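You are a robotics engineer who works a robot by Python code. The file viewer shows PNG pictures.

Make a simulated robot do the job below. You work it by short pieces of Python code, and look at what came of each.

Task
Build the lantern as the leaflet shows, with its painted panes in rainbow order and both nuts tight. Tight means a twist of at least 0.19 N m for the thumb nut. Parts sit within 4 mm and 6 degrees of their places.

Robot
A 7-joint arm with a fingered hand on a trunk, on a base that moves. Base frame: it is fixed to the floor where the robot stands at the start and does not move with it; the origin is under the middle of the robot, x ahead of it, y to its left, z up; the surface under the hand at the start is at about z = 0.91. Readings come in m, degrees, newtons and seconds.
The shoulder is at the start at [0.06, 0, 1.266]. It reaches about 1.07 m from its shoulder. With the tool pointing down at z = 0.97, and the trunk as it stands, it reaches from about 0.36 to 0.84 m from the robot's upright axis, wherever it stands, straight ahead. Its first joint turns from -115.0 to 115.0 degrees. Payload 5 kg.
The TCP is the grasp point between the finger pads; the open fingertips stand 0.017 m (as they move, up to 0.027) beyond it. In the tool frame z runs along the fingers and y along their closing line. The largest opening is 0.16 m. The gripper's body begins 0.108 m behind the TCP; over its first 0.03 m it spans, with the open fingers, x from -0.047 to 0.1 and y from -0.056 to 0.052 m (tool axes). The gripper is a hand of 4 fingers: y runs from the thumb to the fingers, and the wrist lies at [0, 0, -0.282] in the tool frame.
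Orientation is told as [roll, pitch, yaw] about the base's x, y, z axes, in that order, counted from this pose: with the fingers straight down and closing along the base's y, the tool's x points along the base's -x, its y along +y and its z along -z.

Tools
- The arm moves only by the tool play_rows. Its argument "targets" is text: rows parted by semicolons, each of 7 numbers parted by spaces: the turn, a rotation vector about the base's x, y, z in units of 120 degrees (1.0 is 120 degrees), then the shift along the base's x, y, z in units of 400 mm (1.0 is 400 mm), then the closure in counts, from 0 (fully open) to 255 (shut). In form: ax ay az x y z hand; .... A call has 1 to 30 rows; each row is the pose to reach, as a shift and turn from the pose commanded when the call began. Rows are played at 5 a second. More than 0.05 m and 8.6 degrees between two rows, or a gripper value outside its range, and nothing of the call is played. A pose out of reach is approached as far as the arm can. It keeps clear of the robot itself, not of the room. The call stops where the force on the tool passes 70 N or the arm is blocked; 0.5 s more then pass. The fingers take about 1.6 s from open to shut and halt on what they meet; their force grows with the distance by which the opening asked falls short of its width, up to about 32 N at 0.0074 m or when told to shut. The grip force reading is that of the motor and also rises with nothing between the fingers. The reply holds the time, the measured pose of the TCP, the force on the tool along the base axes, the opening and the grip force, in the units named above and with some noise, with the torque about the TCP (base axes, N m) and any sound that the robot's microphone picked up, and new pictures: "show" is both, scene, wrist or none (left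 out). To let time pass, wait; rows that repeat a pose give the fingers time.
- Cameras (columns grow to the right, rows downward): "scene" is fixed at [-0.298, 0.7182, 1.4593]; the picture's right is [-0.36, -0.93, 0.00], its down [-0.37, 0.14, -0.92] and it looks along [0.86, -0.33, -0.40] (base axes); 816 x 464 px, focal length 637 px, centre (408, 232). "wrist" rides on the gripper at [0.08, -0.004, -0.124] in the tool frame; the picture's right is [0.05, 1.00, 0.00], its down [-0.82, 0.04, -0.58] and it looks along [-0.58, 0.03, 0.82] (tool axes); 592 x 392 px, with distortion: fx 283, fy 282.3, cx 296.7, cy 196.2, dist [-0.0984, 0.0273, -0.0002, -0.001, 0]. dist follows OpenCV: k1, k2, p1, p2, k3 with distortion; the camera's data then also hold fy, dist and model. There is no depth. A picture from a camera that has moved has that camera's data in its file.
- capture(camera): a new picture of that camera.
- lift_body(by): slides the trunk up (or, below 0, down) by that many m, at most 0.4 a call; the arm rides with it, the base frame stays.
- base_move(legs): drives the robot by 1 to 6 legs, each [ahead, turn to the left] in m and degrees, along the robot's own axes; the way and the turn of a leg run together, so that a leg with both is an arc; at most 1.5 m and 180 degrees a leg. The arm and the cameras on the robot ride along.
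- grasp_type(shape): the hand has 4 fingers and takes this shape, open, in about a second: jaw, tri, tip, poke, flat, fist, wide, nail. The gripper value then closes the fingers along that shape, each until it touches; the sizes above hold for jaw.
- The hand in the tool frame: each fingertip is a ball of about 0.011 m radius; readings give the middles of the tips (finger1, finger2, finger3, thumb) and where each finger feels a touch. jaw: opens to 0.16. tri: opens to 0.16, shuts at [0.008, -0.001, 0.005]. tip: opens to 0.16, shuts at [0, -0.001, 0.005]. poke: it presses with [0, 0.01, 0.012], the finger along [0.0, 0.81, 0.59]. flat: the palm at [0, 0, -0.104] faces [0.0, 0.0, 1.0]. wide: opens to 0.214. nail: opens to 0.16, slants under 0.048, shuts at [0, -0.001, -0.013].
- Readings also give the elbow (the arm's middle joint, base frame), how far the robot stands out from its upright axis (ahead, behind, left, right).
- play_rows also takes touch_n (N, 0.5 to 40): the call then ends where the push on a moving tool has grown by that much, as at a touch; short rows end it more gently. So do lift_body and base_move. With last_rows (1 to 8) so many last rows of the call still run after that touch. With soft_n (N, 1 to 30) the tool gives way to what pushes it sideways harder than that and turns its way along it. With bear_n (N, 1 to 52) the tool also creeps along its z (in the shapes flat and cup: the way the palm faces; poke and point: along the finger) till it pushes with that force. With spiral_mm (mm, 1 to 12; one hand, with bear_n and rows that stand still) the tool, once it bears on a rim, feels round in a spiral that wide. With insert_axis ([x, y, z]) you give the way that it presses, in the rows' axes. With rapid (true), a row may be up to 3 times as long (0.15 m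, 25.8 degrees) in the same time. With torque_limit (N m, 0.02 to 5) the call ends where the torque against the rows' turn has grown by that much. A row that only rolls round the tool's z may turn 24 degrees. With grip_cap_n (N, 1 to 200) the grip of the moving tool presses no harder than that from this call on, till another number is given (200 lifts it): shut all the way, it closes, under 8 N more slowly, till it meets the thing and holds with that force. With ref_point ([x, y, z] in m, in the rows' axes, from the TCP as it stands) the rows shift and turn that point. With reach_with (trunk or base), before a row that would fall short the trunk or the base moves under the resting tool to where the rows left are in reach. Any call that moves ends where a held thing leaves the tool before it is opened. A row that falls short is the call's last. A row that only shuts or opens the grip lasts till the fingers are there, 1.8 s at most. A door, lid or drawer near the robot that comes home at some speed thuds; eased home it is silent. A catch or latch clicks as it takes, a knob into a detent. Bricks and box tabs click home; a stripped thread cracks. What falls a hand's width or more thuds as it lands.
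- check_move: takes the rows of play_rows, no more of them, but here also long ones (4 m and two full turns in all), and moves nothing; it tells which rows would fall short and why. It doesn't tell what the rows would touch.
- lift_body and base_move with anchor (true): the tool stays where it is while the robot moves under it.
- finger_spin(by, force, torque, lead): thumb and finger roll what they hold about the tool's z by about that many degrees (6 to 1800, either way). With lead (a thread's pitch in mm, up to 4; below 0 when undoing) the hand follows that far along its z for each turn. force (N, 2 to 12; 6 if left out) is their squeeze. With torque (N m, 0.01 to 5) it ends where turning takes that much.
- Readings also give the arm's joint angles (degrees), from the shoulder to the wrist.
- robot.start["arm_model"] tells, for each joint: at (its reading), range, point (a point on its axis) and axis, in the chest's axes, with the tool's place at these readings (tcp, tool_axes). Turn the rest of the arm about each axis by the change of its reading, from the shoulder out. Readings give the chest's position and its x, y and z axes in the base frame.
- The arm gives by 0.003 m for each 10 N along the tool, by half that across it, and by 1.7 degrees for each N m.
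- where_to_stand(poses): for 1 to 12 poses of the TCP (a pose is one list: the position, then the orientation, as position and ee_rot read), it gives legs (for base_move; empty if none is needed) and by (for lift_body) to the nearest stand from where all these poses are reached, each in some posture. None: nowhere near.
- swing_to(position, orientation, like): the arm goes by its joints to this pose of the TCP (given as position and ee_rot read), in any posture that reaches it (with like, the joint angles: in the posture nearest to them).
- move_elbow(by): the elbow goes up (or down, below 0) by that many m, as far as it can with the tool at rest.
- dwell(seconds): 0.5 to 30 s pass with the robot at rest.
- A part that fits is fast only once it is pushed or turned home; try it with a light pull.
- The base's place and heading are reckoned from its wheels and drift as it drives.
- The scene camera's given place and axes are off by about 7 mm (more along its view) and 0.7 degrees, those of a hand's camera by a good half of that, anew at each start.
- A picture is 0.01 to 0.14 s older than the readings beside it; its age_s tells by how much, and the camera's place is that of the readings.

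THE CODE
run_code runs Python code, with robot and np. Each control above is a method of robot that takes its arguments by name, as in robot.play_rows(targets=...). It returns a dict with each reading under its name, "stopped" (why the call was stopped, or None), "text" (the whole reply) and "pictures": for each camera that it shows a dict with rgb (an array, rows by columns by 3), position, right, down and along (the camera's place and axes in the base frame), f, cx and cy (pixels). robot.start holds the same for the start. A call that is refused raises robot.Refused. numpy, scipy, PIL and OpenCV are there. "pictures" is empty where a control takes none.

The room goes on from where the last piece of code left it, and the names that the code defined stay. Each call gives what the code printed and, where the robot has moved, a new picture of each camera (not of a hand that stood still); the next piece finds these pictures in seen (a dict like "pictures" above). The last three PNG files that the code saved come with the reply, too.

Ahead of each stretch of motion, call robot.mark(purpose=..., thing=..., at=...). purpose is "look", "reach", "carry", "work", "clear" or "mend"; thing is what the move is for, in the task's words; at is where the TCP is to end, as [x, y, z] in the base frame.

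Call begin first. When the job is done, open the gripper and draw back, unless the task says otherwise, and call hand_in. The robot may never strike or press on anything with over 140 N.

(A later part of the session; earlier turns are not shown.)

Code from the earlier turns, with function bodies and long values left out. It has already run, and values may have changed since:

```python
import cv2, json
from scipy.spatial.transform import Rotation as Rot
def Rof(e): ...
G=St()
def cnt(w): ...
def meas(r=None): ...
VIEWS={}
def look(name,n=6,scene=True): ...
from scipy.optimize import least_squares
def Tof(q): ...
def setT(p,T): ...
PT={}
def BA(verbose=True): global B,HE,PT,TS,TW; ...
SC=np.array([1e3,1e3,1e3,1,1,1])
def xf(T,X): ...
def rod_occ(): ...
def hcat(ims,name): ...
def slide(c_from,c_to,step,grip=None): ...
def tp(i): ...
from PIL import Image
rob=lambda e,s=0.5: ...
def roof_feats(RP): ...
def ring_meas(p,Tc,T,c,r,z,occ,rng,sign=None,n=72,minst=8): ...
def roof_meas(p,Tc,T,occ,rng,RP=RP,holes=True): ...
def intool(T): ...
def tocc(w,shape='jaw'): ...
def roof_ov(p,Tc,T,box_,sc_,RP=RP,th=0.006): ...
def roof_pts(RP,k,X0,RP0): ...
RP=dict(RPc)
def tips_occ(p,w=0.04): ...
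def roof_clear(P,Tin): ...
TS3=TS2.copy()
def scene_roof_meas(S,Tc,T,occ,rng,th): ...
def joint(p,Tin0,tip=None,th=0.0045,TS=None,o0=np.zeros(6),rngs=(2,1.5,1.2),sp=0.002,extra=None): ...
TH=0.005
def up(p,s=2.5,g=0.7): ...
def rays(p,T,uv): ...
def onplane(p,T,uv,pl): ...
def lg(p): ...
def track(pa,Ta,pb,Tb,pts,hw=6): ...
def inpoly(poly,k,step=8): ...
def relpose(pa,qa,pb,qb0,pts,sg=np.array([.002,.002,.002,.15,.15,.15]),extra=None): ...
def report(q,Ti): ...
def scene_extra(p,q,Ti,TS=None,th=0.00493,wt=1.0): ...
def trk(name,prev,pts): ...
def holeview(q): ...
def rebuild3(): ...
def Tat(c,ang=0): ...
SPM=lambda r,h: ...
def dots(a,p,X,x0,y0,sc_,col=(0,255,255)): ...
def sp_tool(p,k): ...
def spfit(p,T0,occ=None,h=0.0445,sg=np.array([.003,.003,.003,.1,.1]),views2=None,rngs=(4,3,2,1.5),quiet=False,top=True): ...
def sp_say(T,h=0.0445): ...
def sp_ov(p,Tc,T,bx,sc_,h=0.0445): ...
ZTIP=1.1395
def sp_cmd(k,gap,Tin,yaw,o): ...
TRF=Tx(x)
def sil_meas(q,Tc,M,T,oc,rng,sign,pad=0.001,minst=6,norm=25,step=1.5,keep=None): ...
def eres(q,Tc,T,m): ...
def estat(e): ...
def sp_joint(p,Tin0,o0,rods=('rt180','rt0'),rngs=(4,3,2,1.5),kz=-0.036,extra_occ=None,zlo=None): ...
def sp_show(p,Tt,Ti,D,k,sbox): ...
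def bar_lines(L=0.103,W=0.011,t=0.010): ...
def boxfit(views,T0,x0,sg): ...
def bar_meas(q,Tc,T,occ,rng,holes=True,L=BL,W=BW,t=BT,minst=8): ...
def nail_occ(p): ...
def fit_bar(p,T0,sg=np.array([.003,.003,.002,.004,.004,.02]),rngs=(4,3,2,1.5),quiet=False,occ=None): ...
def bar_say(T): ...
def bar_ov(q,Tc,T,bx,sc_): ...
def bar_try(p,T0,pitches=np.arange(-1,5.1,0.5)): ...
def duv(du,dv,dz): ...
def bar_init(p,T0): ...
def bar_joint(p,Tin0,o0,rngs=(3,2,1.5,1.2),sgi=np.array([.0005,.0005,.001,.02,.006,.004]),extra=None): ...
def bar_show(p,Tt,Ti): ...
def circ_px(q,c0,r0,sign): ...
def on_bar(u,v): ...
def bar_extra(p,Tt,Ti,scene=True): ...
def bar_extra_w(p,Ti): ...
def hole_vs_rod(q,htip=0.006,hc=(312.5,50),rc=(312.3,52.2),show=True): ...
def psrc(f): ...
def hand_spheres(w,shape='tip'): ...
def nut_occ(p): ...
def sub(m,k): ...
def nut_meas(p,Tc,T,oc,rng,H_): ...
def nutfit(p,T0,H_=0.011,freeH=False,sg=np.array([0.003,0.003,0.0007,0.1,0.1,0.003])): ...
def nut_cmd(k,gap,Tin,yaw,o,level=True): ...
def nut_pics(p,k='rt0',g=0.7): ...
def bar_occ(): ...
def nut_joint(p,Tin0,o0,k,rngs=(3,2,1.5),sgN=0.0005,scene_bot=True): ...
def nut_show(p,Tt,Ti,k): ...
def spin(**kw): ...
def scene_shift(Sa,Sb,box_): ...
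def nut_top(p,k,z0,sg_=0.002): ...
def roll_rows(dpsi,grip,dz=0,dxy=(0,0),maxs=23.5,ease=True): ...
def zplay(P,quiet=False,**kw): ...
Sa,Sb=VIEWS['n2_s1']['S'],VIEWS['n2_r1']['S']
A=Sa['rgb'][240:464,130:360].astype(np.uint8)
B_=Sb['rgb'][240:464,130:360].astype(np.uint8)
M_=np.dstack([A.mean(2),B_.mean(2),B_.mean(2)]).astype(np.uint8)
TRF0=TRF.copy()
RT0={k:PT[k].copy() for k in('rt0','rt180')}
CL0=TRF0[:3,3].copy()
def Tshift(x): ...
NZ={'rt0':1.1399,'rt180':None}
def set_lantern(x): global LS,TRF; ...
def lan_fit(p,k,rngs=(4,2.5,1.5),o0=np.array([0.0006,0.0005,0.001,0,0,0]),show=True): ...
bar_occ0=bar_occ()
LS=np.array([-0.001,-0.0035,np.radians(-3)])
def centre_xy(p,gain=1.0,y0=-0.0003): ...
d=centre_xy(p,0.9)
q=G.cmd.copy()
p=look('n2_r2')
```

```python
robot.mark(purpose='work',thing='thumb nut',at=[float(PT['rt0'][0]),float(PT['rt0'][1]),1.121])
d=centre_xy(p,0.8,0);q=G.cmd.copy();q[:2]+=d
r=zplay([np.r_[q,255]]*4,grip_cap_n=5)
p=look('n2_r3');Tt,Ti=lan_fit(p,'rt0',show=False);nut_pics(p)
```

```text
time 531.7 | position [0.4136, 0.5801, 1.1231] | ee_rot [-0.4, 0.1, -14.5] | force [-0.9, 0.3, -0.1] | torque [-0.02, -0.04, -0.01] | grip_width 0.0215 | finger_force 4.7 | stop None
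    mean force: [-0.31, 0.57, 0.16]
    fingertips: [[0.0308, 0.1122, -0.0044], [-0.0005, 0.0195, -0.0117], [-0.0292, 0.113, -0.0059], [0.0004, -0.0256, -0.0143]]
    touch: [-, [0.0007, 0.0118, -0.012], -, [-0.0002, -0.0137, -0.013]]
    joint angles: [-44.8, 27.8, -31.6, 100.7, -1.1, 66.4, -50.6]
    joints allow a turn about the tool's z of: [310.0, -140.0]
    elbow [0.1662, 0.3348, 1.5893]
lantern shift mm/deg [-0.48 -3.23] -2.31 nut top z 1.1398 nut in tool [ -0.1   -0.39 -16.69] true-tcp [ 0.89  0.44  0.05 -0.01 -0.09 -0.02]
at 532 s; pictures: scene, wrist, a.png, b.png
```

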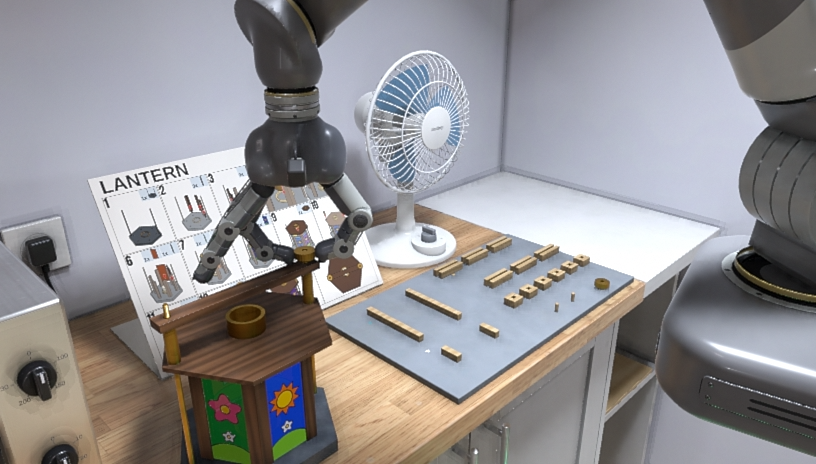

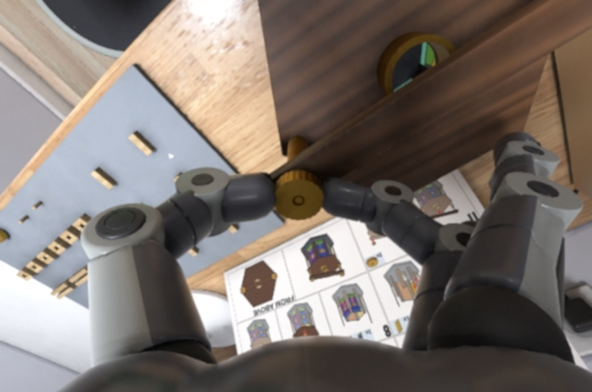

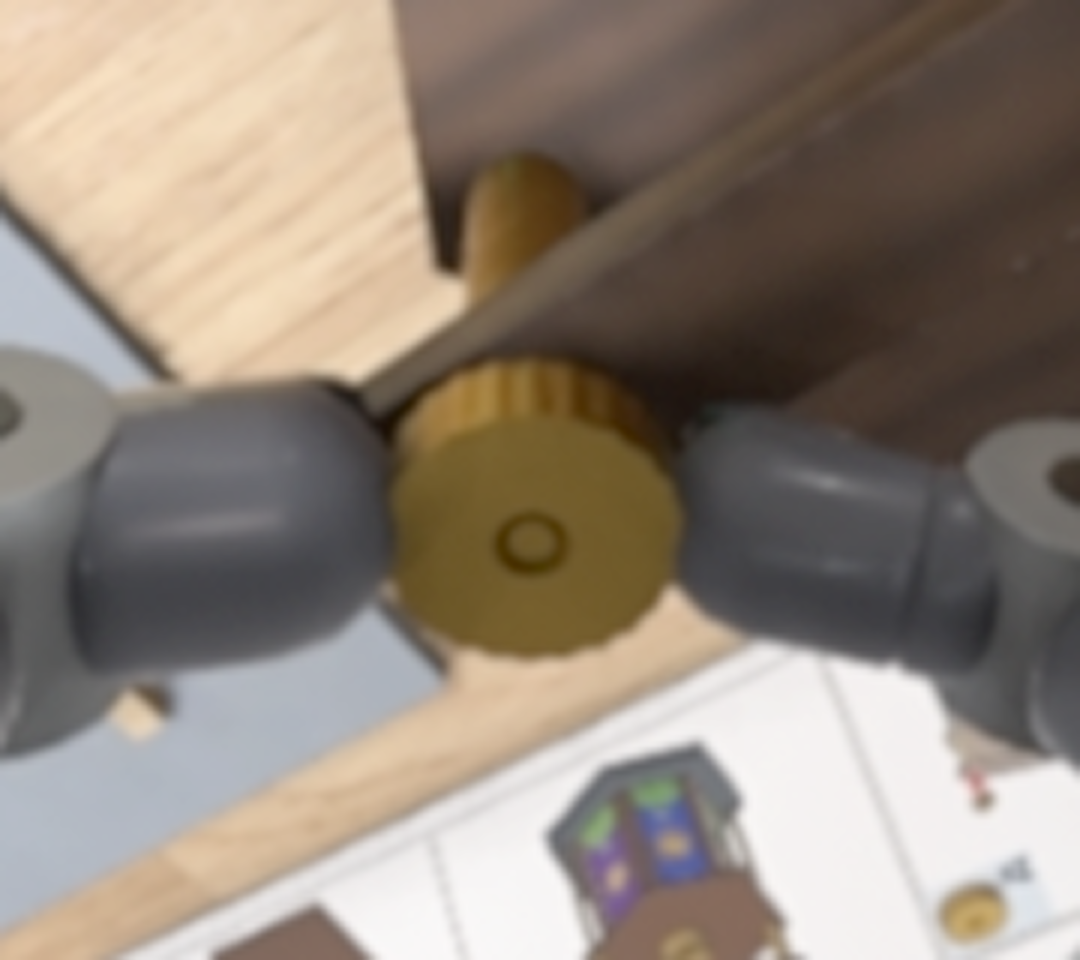

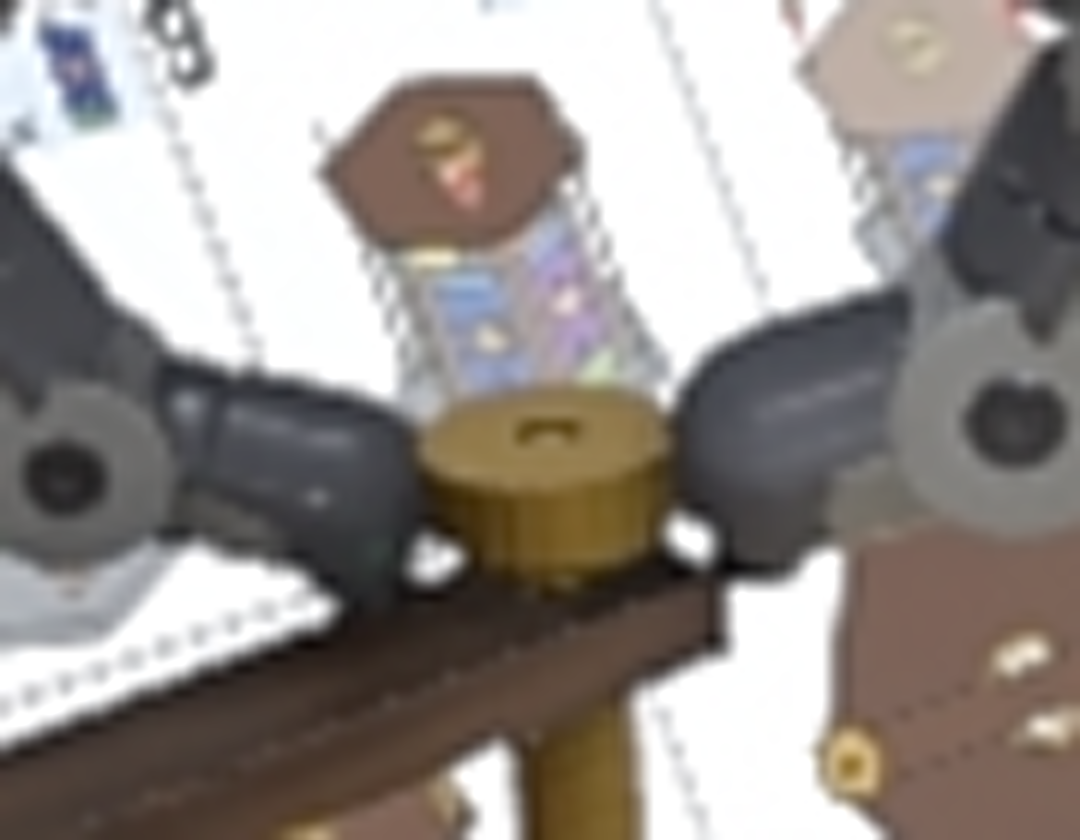

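```python
r=zplay(roll_rows(-140,255,maxs=13),touch_n=3.0,torque_limit=0.1)
p=look('n2_r4');NZ['rt0']-=0.0004;Tt,Ti=lan_fit(p,'rt0',show=False);nut_pics(p)
```

```text
time 534.5 | position [0.4128, 0.5778, 1.1215] | ee_rot [-0.3, -0.1, -136.7] | force [1.5, -2.1, 0.5] | torque [0.0, 0.02, -0.02] | grip_width 0.0191 | finger_force 4.5 | stop stopped in row 12: the force on the tool changed by as much as was asked; the commanded pose now lies on the row's line, as far along as the tool got
    fingertips: [[0.0305, 0.0997, 0.0017], [0.0005, 0.0202, -0.0107], [-0.0305, 0.1016, 0.0019], [0.0001, -0.0239, -0.0128]]
    touch: [-, [0.0013, 0.0105, -0.0108], -, [-0.0013, -0.0131, -0.0142]]
    joint angles: [-65.4, 40.1, -62.9, 101.3, 18.7, 75.8, 51.0]
    joints allow a turn about the tool's z of: [190.0, -260.0]
    stopped in row 12: the force on the tool changed by as much as was asked; the commanded pose now lies on the row's line, as far along as the tool got
    elbow [0.0978, 0.394, 1.5498]
lantern shift mm/deg [-0.65 -3.35] -2.48 nut top z 1.1404 nut in tool [  0.52  -0.39 -17.09] true-tcp [ 1.13  1.64  1.76 -0.01  0.1  -0.09]
at 535 s; pictures: scene, wrist, a.png, b.png
```

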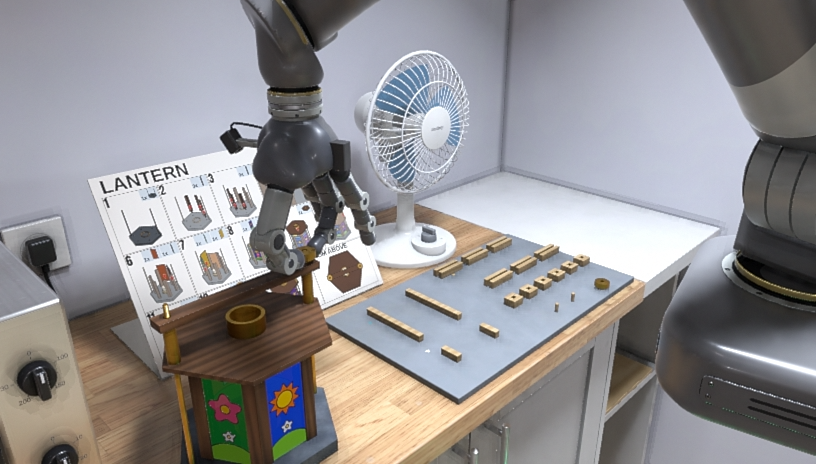

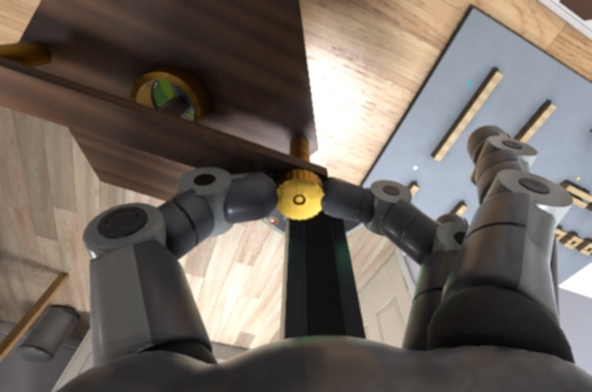

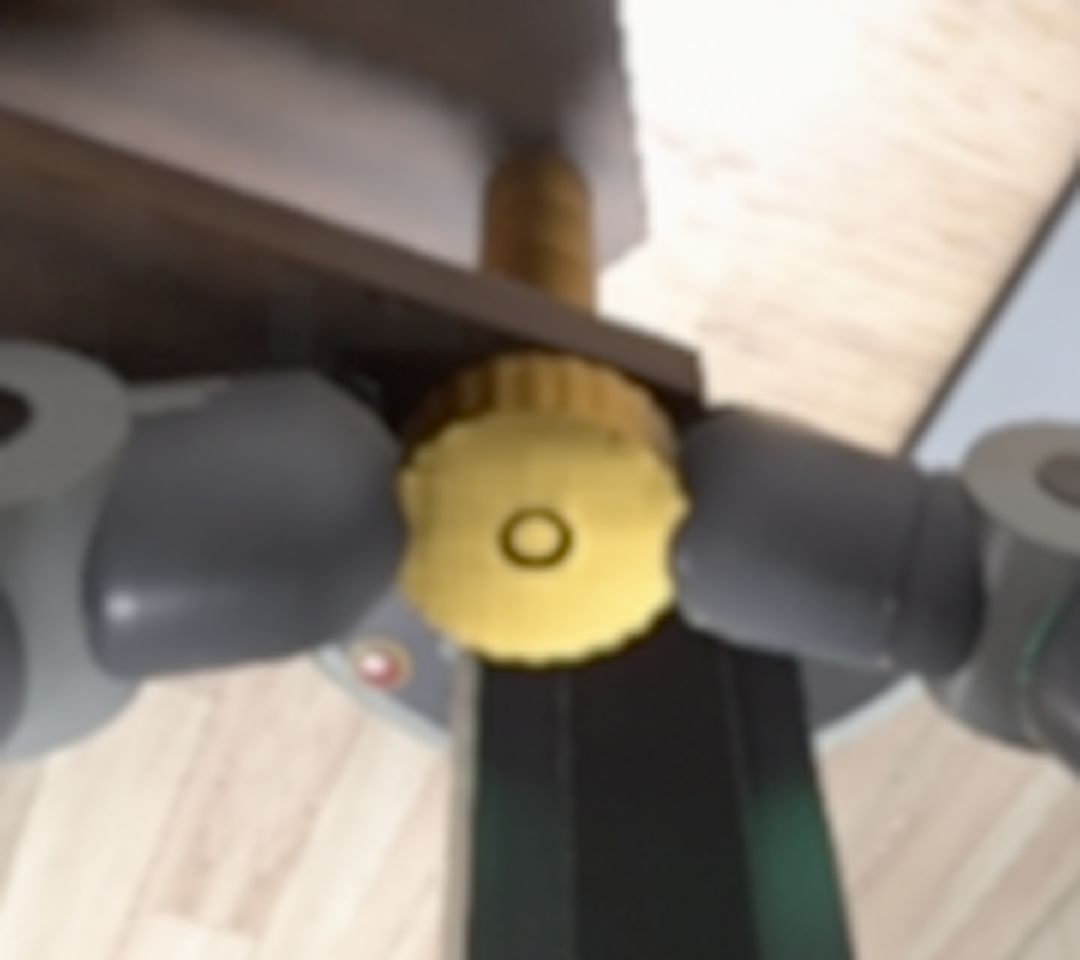

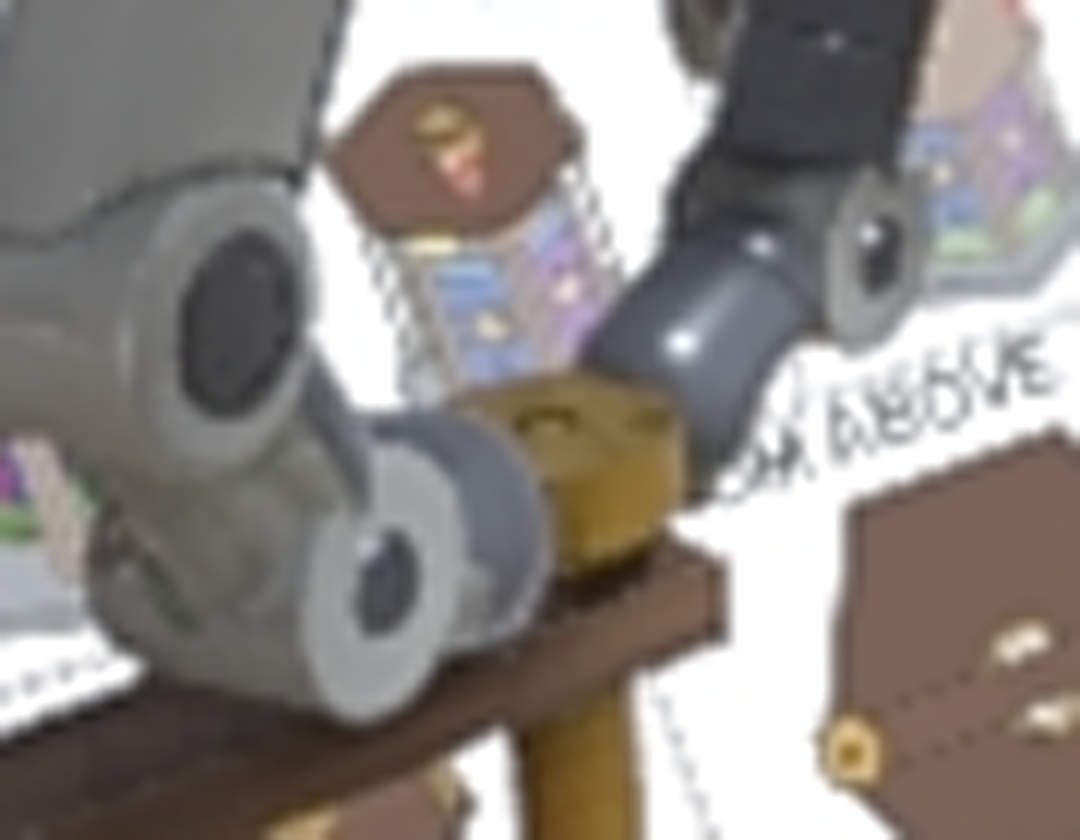

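```python
PIV=np.array([0,-0.0011,0]);OPN=cnt(0.036);TURN={'rt0':360+122.2,'rt180':0}
def piv_rows(dpsi,grip,dz=0,dxy=(0,0),maxs=14):
    n=int(np.ceil(abs(dpsi)/maxs+0.9));w=np.ones(n)
    if n>2: w[0]=0.6;w[-1]=0.5
    f=np.cumsum(w)/w.sum();g=np.broadcast_to(grip,(n,));c=G.cmd[:3]+Rof([0,0,G.cmd[5]])@PIV
    return np.array([np.r_[c+np.r_[dxy,dz]*a-Rof([0,0,G.cmd[5]+dpsi*a])@PIV,G.cmd[3:5],G.cmd[5]+dpsi*a,g[i]] for i,a in enumerate(f)])
def say(r): print('  t %.1f'%r['time'],'pos',r['position'],'rot',r['ee_rot'],'F',r['force'],'Mz',r['torque'],'w',r['grip_width'],'gf',r['finger_force'],'q',r['joint_angles'] if 'joint_angles' in r else r.get('joint angles'),(r['stopped'] or '')[:70],r.get('sound') or '')
print(list(G.last.keys()))
def wind_back(psi,dxy=(0,0),dz=0):
    r=zplay([np.r_[G.cmd,OPN]],quiet=True)
    r=zplay(piv_rows(psi-G.cmd[5],OPN,dz,dxy),quiet=True,touch_n=2.5);say(r);return r
d=Rof([0,0,-136.7])@np.array([0.0004,0.0013,0])
r=wind_back(-13,d[:2],-0.0003)
p=look('n2_r5');NZ['rt0']=1.1395;Tt,Ti=lan_fit(p,'rt0',show=False);nut_pics(p)
```

```text
['stopped', 'text', 'time', 'position', 'ee_rot', 'force', 'torque', 'grip_width', 'finger_force', 'shape', 'fingertips', 'touch', 'joint angles', 'elbow', "joints allow a turn about the tool's z of", 'trunk travel left (down, up)', 'robot x, y, heading', 'stands out', 'chest position', 'chest axes', 'stopped in row 12', 'pictures']
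  t 538.5 pos [0.4131, 0.5797, 1.123] rot [-0.3, -0.3, -13.1] F [0.4, 0.1, -0.6] Mz [0.0, 0.0, -0.05] w 0.0366 gf 0.1 q [-44.5, 27.5, -30.9, 100.8, -1.8, 66.0, -51.3]  
lantern shift mm/deg [-0.51 -3.29] -2.47 nut top z 1.1396 nut in tool [  0.42  -0.12 -16.01] true-tcp [ 1.67  0.29  0.6  -0.07 -0.06  0.01]
at 539 s; pictures: scene, wrist, a.png, b.png
```

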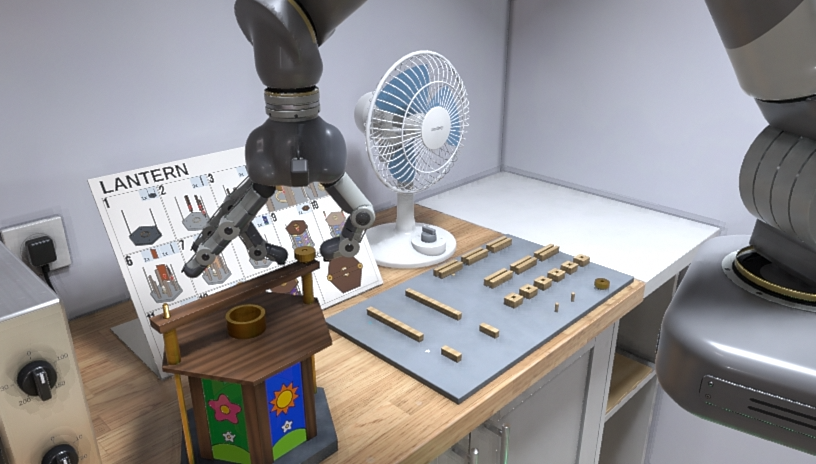

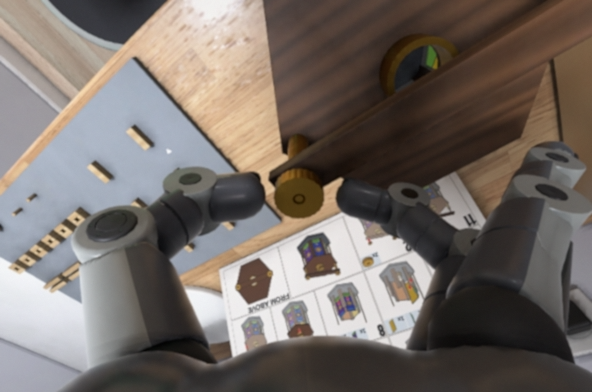

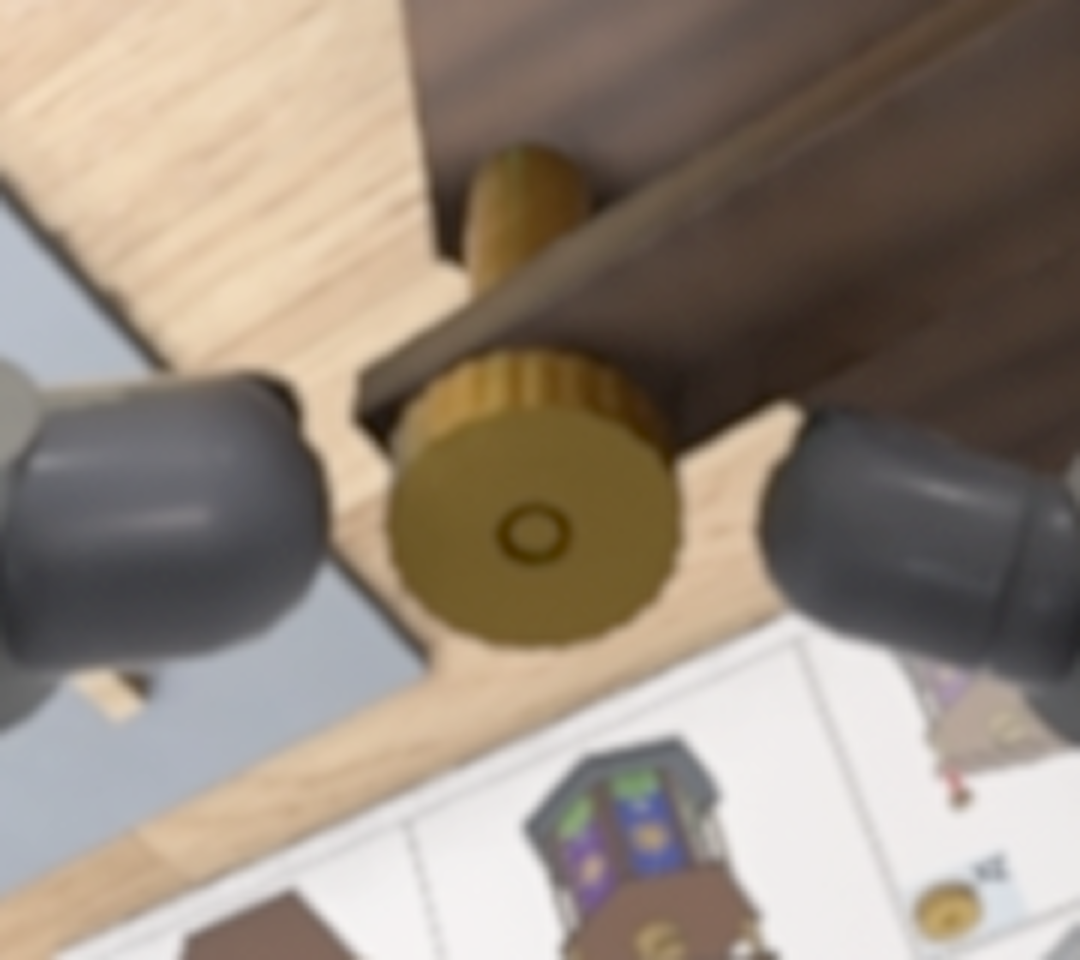

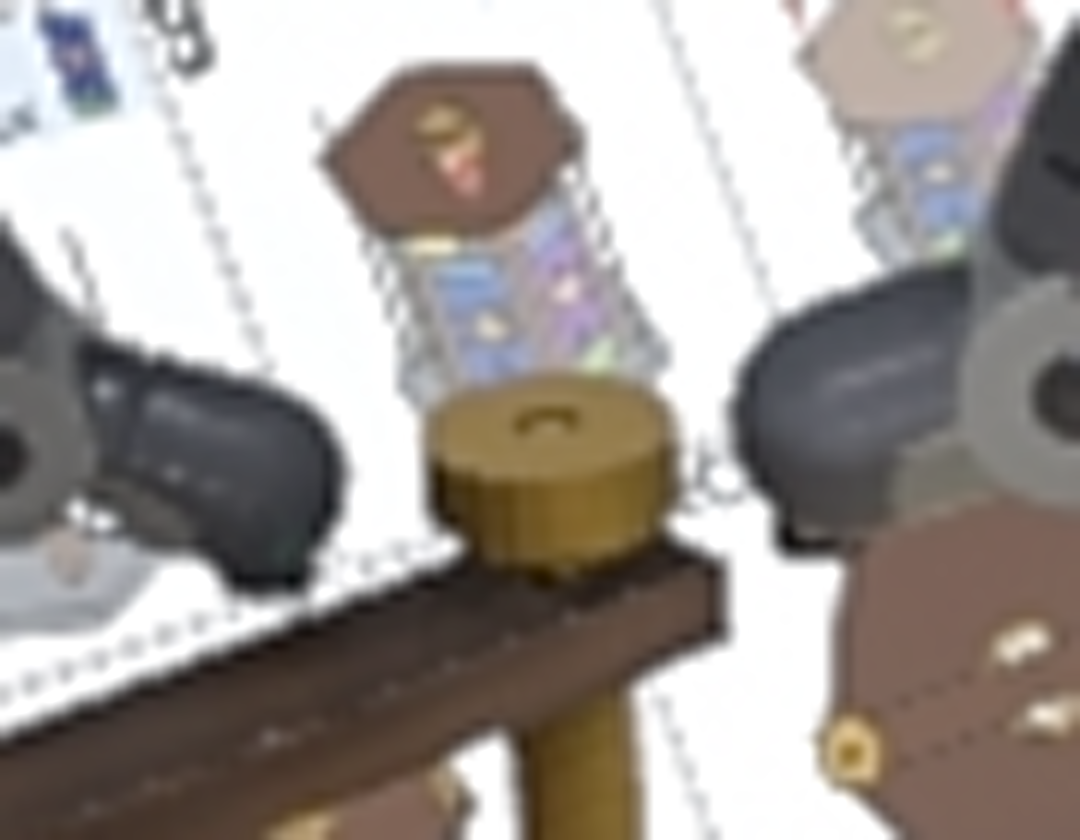

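```python
def pinch(p,cap=5,dz=0,gain=0.8):
    d=centre_xy(p,gain,PIV[1]);q=G.cmd.copy()
    if np.linalg.norm(d)>0.0005: q[:2]+=d
    q[2]+=dz
    r=zplay([np.r_[q,255]]*3,quiet=True,grip_cap_n=cap);say(r);return r
def turn(k,deg,tl=0.1,tn=3.5,dz=0,maxs=14):
    y0=meas()[5];r=zplay(piv_rows(-deg,255,dz,maxs=maxs),quiet=True,touch_n=tn,torque_limit=tl);say(r)
    a=y0-meas()[5];TURN[k]+=a;NZ[k]-=a/360*0.001;print('  turned %.0f, total %.0f'%(a,TURN[k]));return r
r=pinch(p,dz=-0.0008)
r=turn('rt0',180,dz=-0.0004)
p=look('n2_r6');Tt,Ti=lan_fit(p,'rt0',show=False);nut_pics(p)
```

```text
t 539.6 pos [0.4138, 0.5789, 1.1231] rot [-0.3, -0.3, -13.3] F [1.7, -0.2, 0.9] Mz [0.04, 0.0, -0.02] w 0.033 gf 3.7 q [-44.5, 27.6, -31.0, 101.0, -1.7, 65.8, -51.0]  
  t 541.5 pos [0.4119, 0.5795, 1.1211] rot [-0.4, -0.1, -75.0] F [-2.9, -0.4, 1.3] Mz [-0.02, -0.05, -0.02] w 0.0228 gf 4.7 q [-54.9, 32.0, -45.8, 100.8, 7.5, 69.2, 1.7] stopped in row 7: the force on the tool changed by as much as was aske 
  turned 62, total 544
lantern shift mm/deg [-0.54 -3.28] -2.39 nut top z 1.1401 nut in tool [ -0.36   0.78 -18.15] true-tcp [ 1.53  0.72  0.86  0.08 -0.09 -0.03]
at 542 s; pictures: scene, wrist, a.png, b.png
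```

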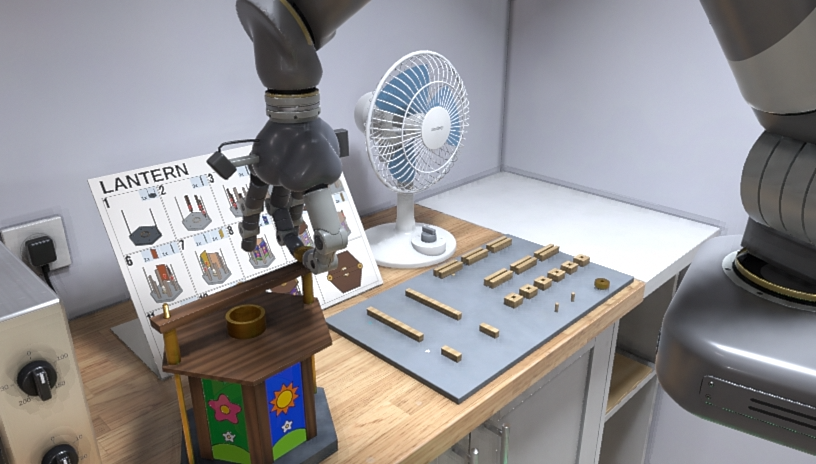

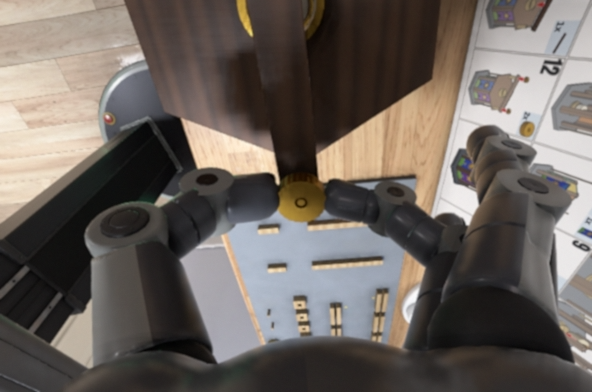

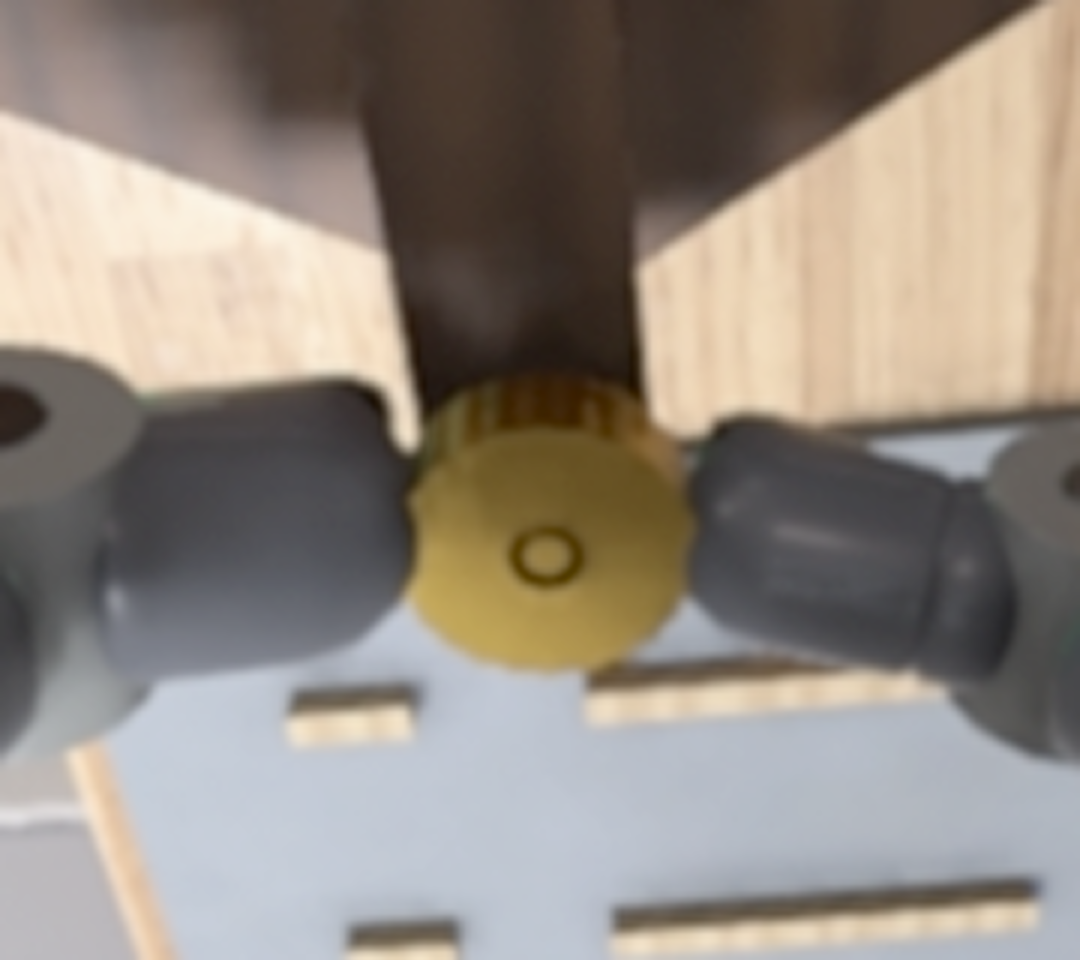

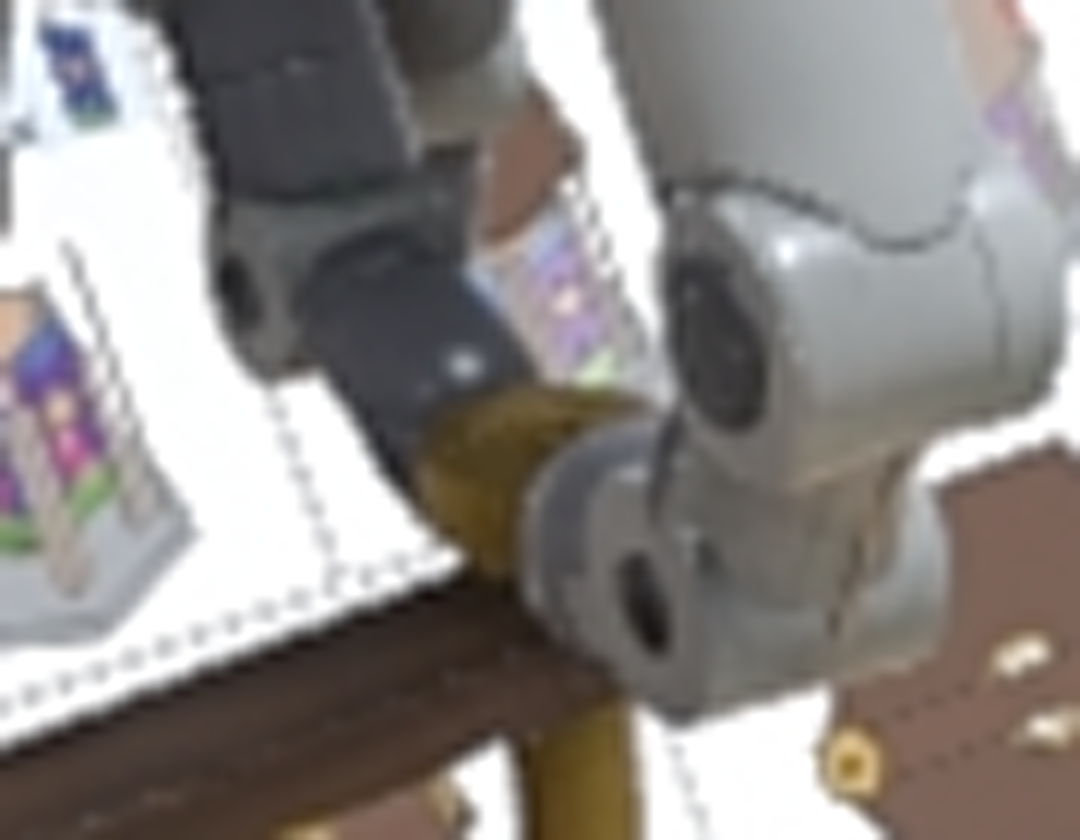

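```python
print(G.last['fingertips'],G.last.get('touch'))
NZ['rt0']=1.1394
def turn(k,deg,tl=0.1,tn=5,dz=0,dxy=(0,0),maxs=14):
    y0=meas()[5];r=zplay(piv_rows(-deg,255,dz,dxy,maxs=maxs),quiet=True,touch_n=tn,torque_limit=tl);say(r)
    a=y0-meas()[5];TURN[k]+=a;NZ[k]-=a/360*0.001;print('  turned %.0f, total %.0f'%(a,TURN[k]));return r
r=turn('rt0',118,dxy=(0.0012,0.0002))
p=look('n2_r7');z_=NZ['rt0'];Tt,Ti=lan_fit(p,'rt0',show=False);NZ['rt0']=z_;nut_pics(p);print(r['fingertips'],r.get('touch'))
```

```text
[[0.0305, 0.1003, 0.0019], [-0.0003, 0.0203, -0.0136], [-0.0306, 0.0995, 0.0023], [0.0002, -0.0229, -0.0138]] [None, [0.0005, 0.0121, -0.0128], None, [0.0005, -0.0124, -0.0138]]
  t 543.9 pos [0.4132, 0.5799, 1.1206] rot [-0.7, -0.3, 167.0] F [-0.9, 2.6, 1.8] Mz [0.01, -0.01, 0.03] w 0.0221 gf 4.5 q [-71.4, 50.8, -76.1, 101.7, 28.3, 85.2, 95.3]  
  turned 118, total 662
lantern shift mm/deg [-0.53 -3.32] -2.6 nut top z 1.1393 nut in tool [ -0.07   0.87 -17.54] true-tcp [1.11 1.12 1.15 0.07 0.08 0.02]
[[0.0305, 0.1003, 0.0019], [-0.0003, 0.0203, -0.0136], [-0.0293, 0.0998, 0.0016], [0.0001, -0.022, -0.0139]] [None, [-0.0012, 0.0127, -0.0132], None, [0.0004, -0.0125, -0.0107]]
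at 544 s; pictures: scene, wrist, a.png, b.png
```

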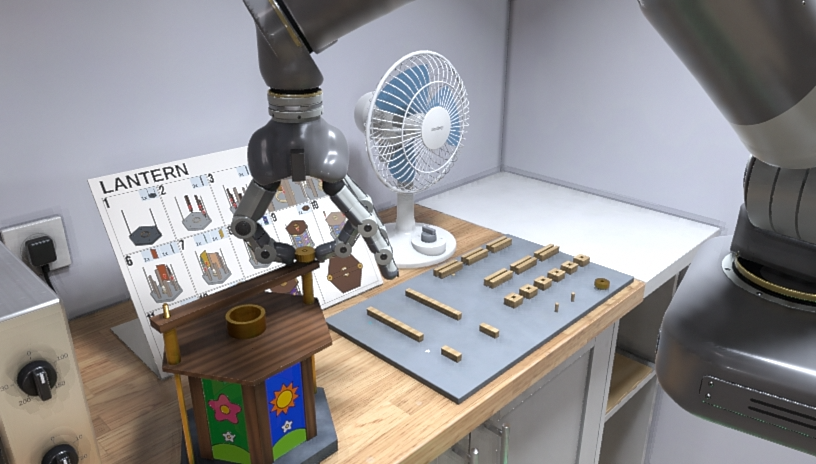

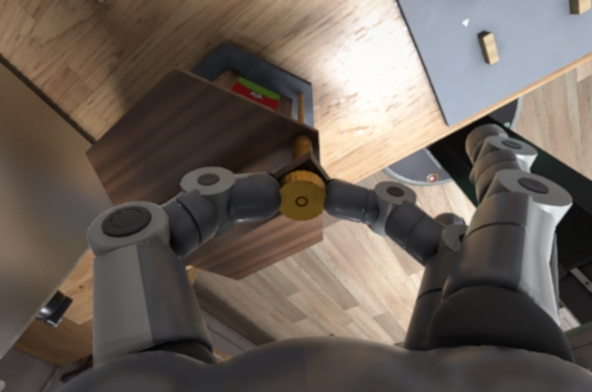

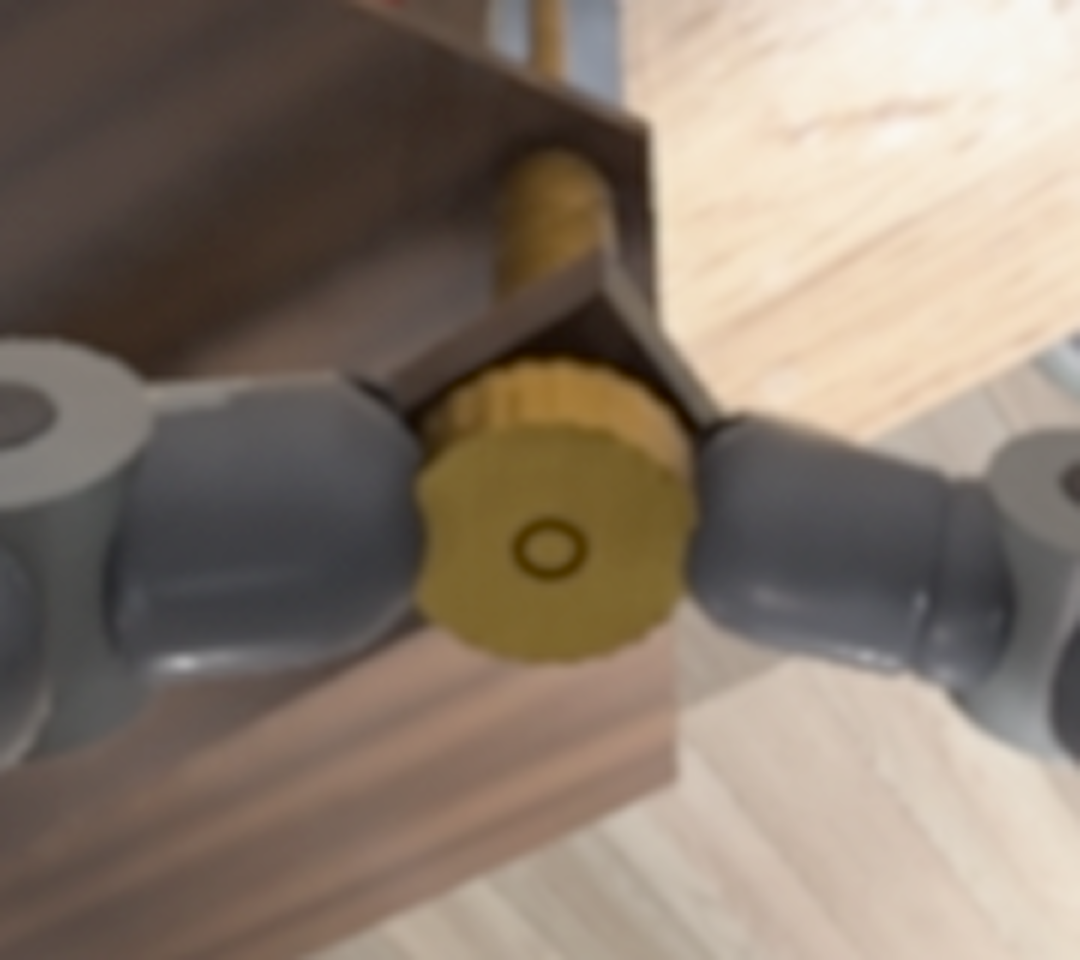

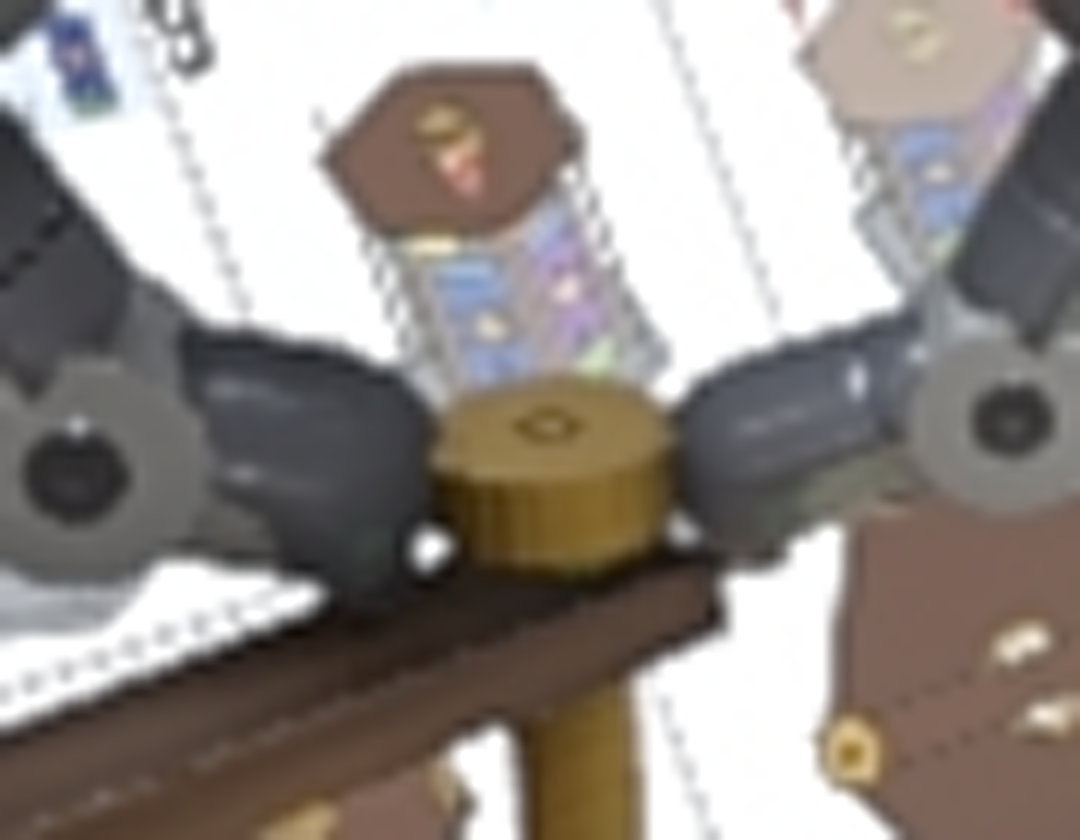

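```python
def pinch(p,cap=6,dz=0,gain=0.7):
    d=centre_xy(p,gain,PIV[1]);q=G.cmd.copy();rows=[]
    if np.linalg.norm(d)>0.0006: q[:2]+=d
    q[2]+=dz
    if np.linalg.norm(q-G.cmd)>0: rows.append(np.r_[q,255])
    r=zplay(rows+[np.r_[q,255]]*(3 if rows else 1),quiet=True,grip_cap_n=cap)
    n=0
    while (r['grip_width']>0.0245 or r['finger_force']<0.6*cap) and n<3:
        r=zplay([np.r_[q,255]],quiet=True);n+=1
    say(r);print('   tips',r['fingertips'][1],r['fingertips'][3],'extra rows',n);return r
PIV=np.array([0,-0.0005,0])
def cycle(k,psi0,deg,name,zmin=1.1205,cap=6,tl=0.1,dxy=(0,0)):
    r=wind_back(psi0,dxy)
    if r['stopped']: return r,None
    p=look(name);l0=LS.copy();lan_fit(p,k,show=False)
    if np.linalg.norm(LS[:2]-l0[:2])>0.002 or np.linalg.norm(p['nut'][:2])>0.003: print('CHECK');return r,None
    zt=max(NZ[k]-0.0170,zmin);dz=zt-p['true'][2];dz=dz if abs(dz)>0.0005 else 0
    pinch(p,cap,dz);r=turn(k,deg,tl=tl);return r,p
NZ['rt0']=1.1393
for i in range(2):
    r,p=cycle('rt0',-13,185,'n2_c%d'%i)
    if p is None or r['stopped']: break
p=look('n2_r8');z_=NZ['rt0'];Tt,Ti=lan_fit(p,'rt0',show=False);NZ['rt0']=z_;nut_pics(p)
```

```text
t 546.3 pos [0.4159, 0.5781, 1.1222] rot [-0.9, -0.2, 168.7] F [1.3, 0.8, 0.7] Mz [0.05, 0.04, 0.02] w 0.0368 gf 0.1 q [-71.1, 50.1, -75.7, 101.9, 28.1, 84.4, 93.9] stopped in row 2: the force on the tool changed by as much as was aske 
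lantern shift mm/deg [-0.57 -3.28] -2.44 nut top z 1.1392 nut in tool [ -1.79   0.16 -16.88] true-tcp [0.13 2.07 0.13 0.08 0.05 0.02]
at 546 s; pictures: scene, wrist, a.png, b.png
```

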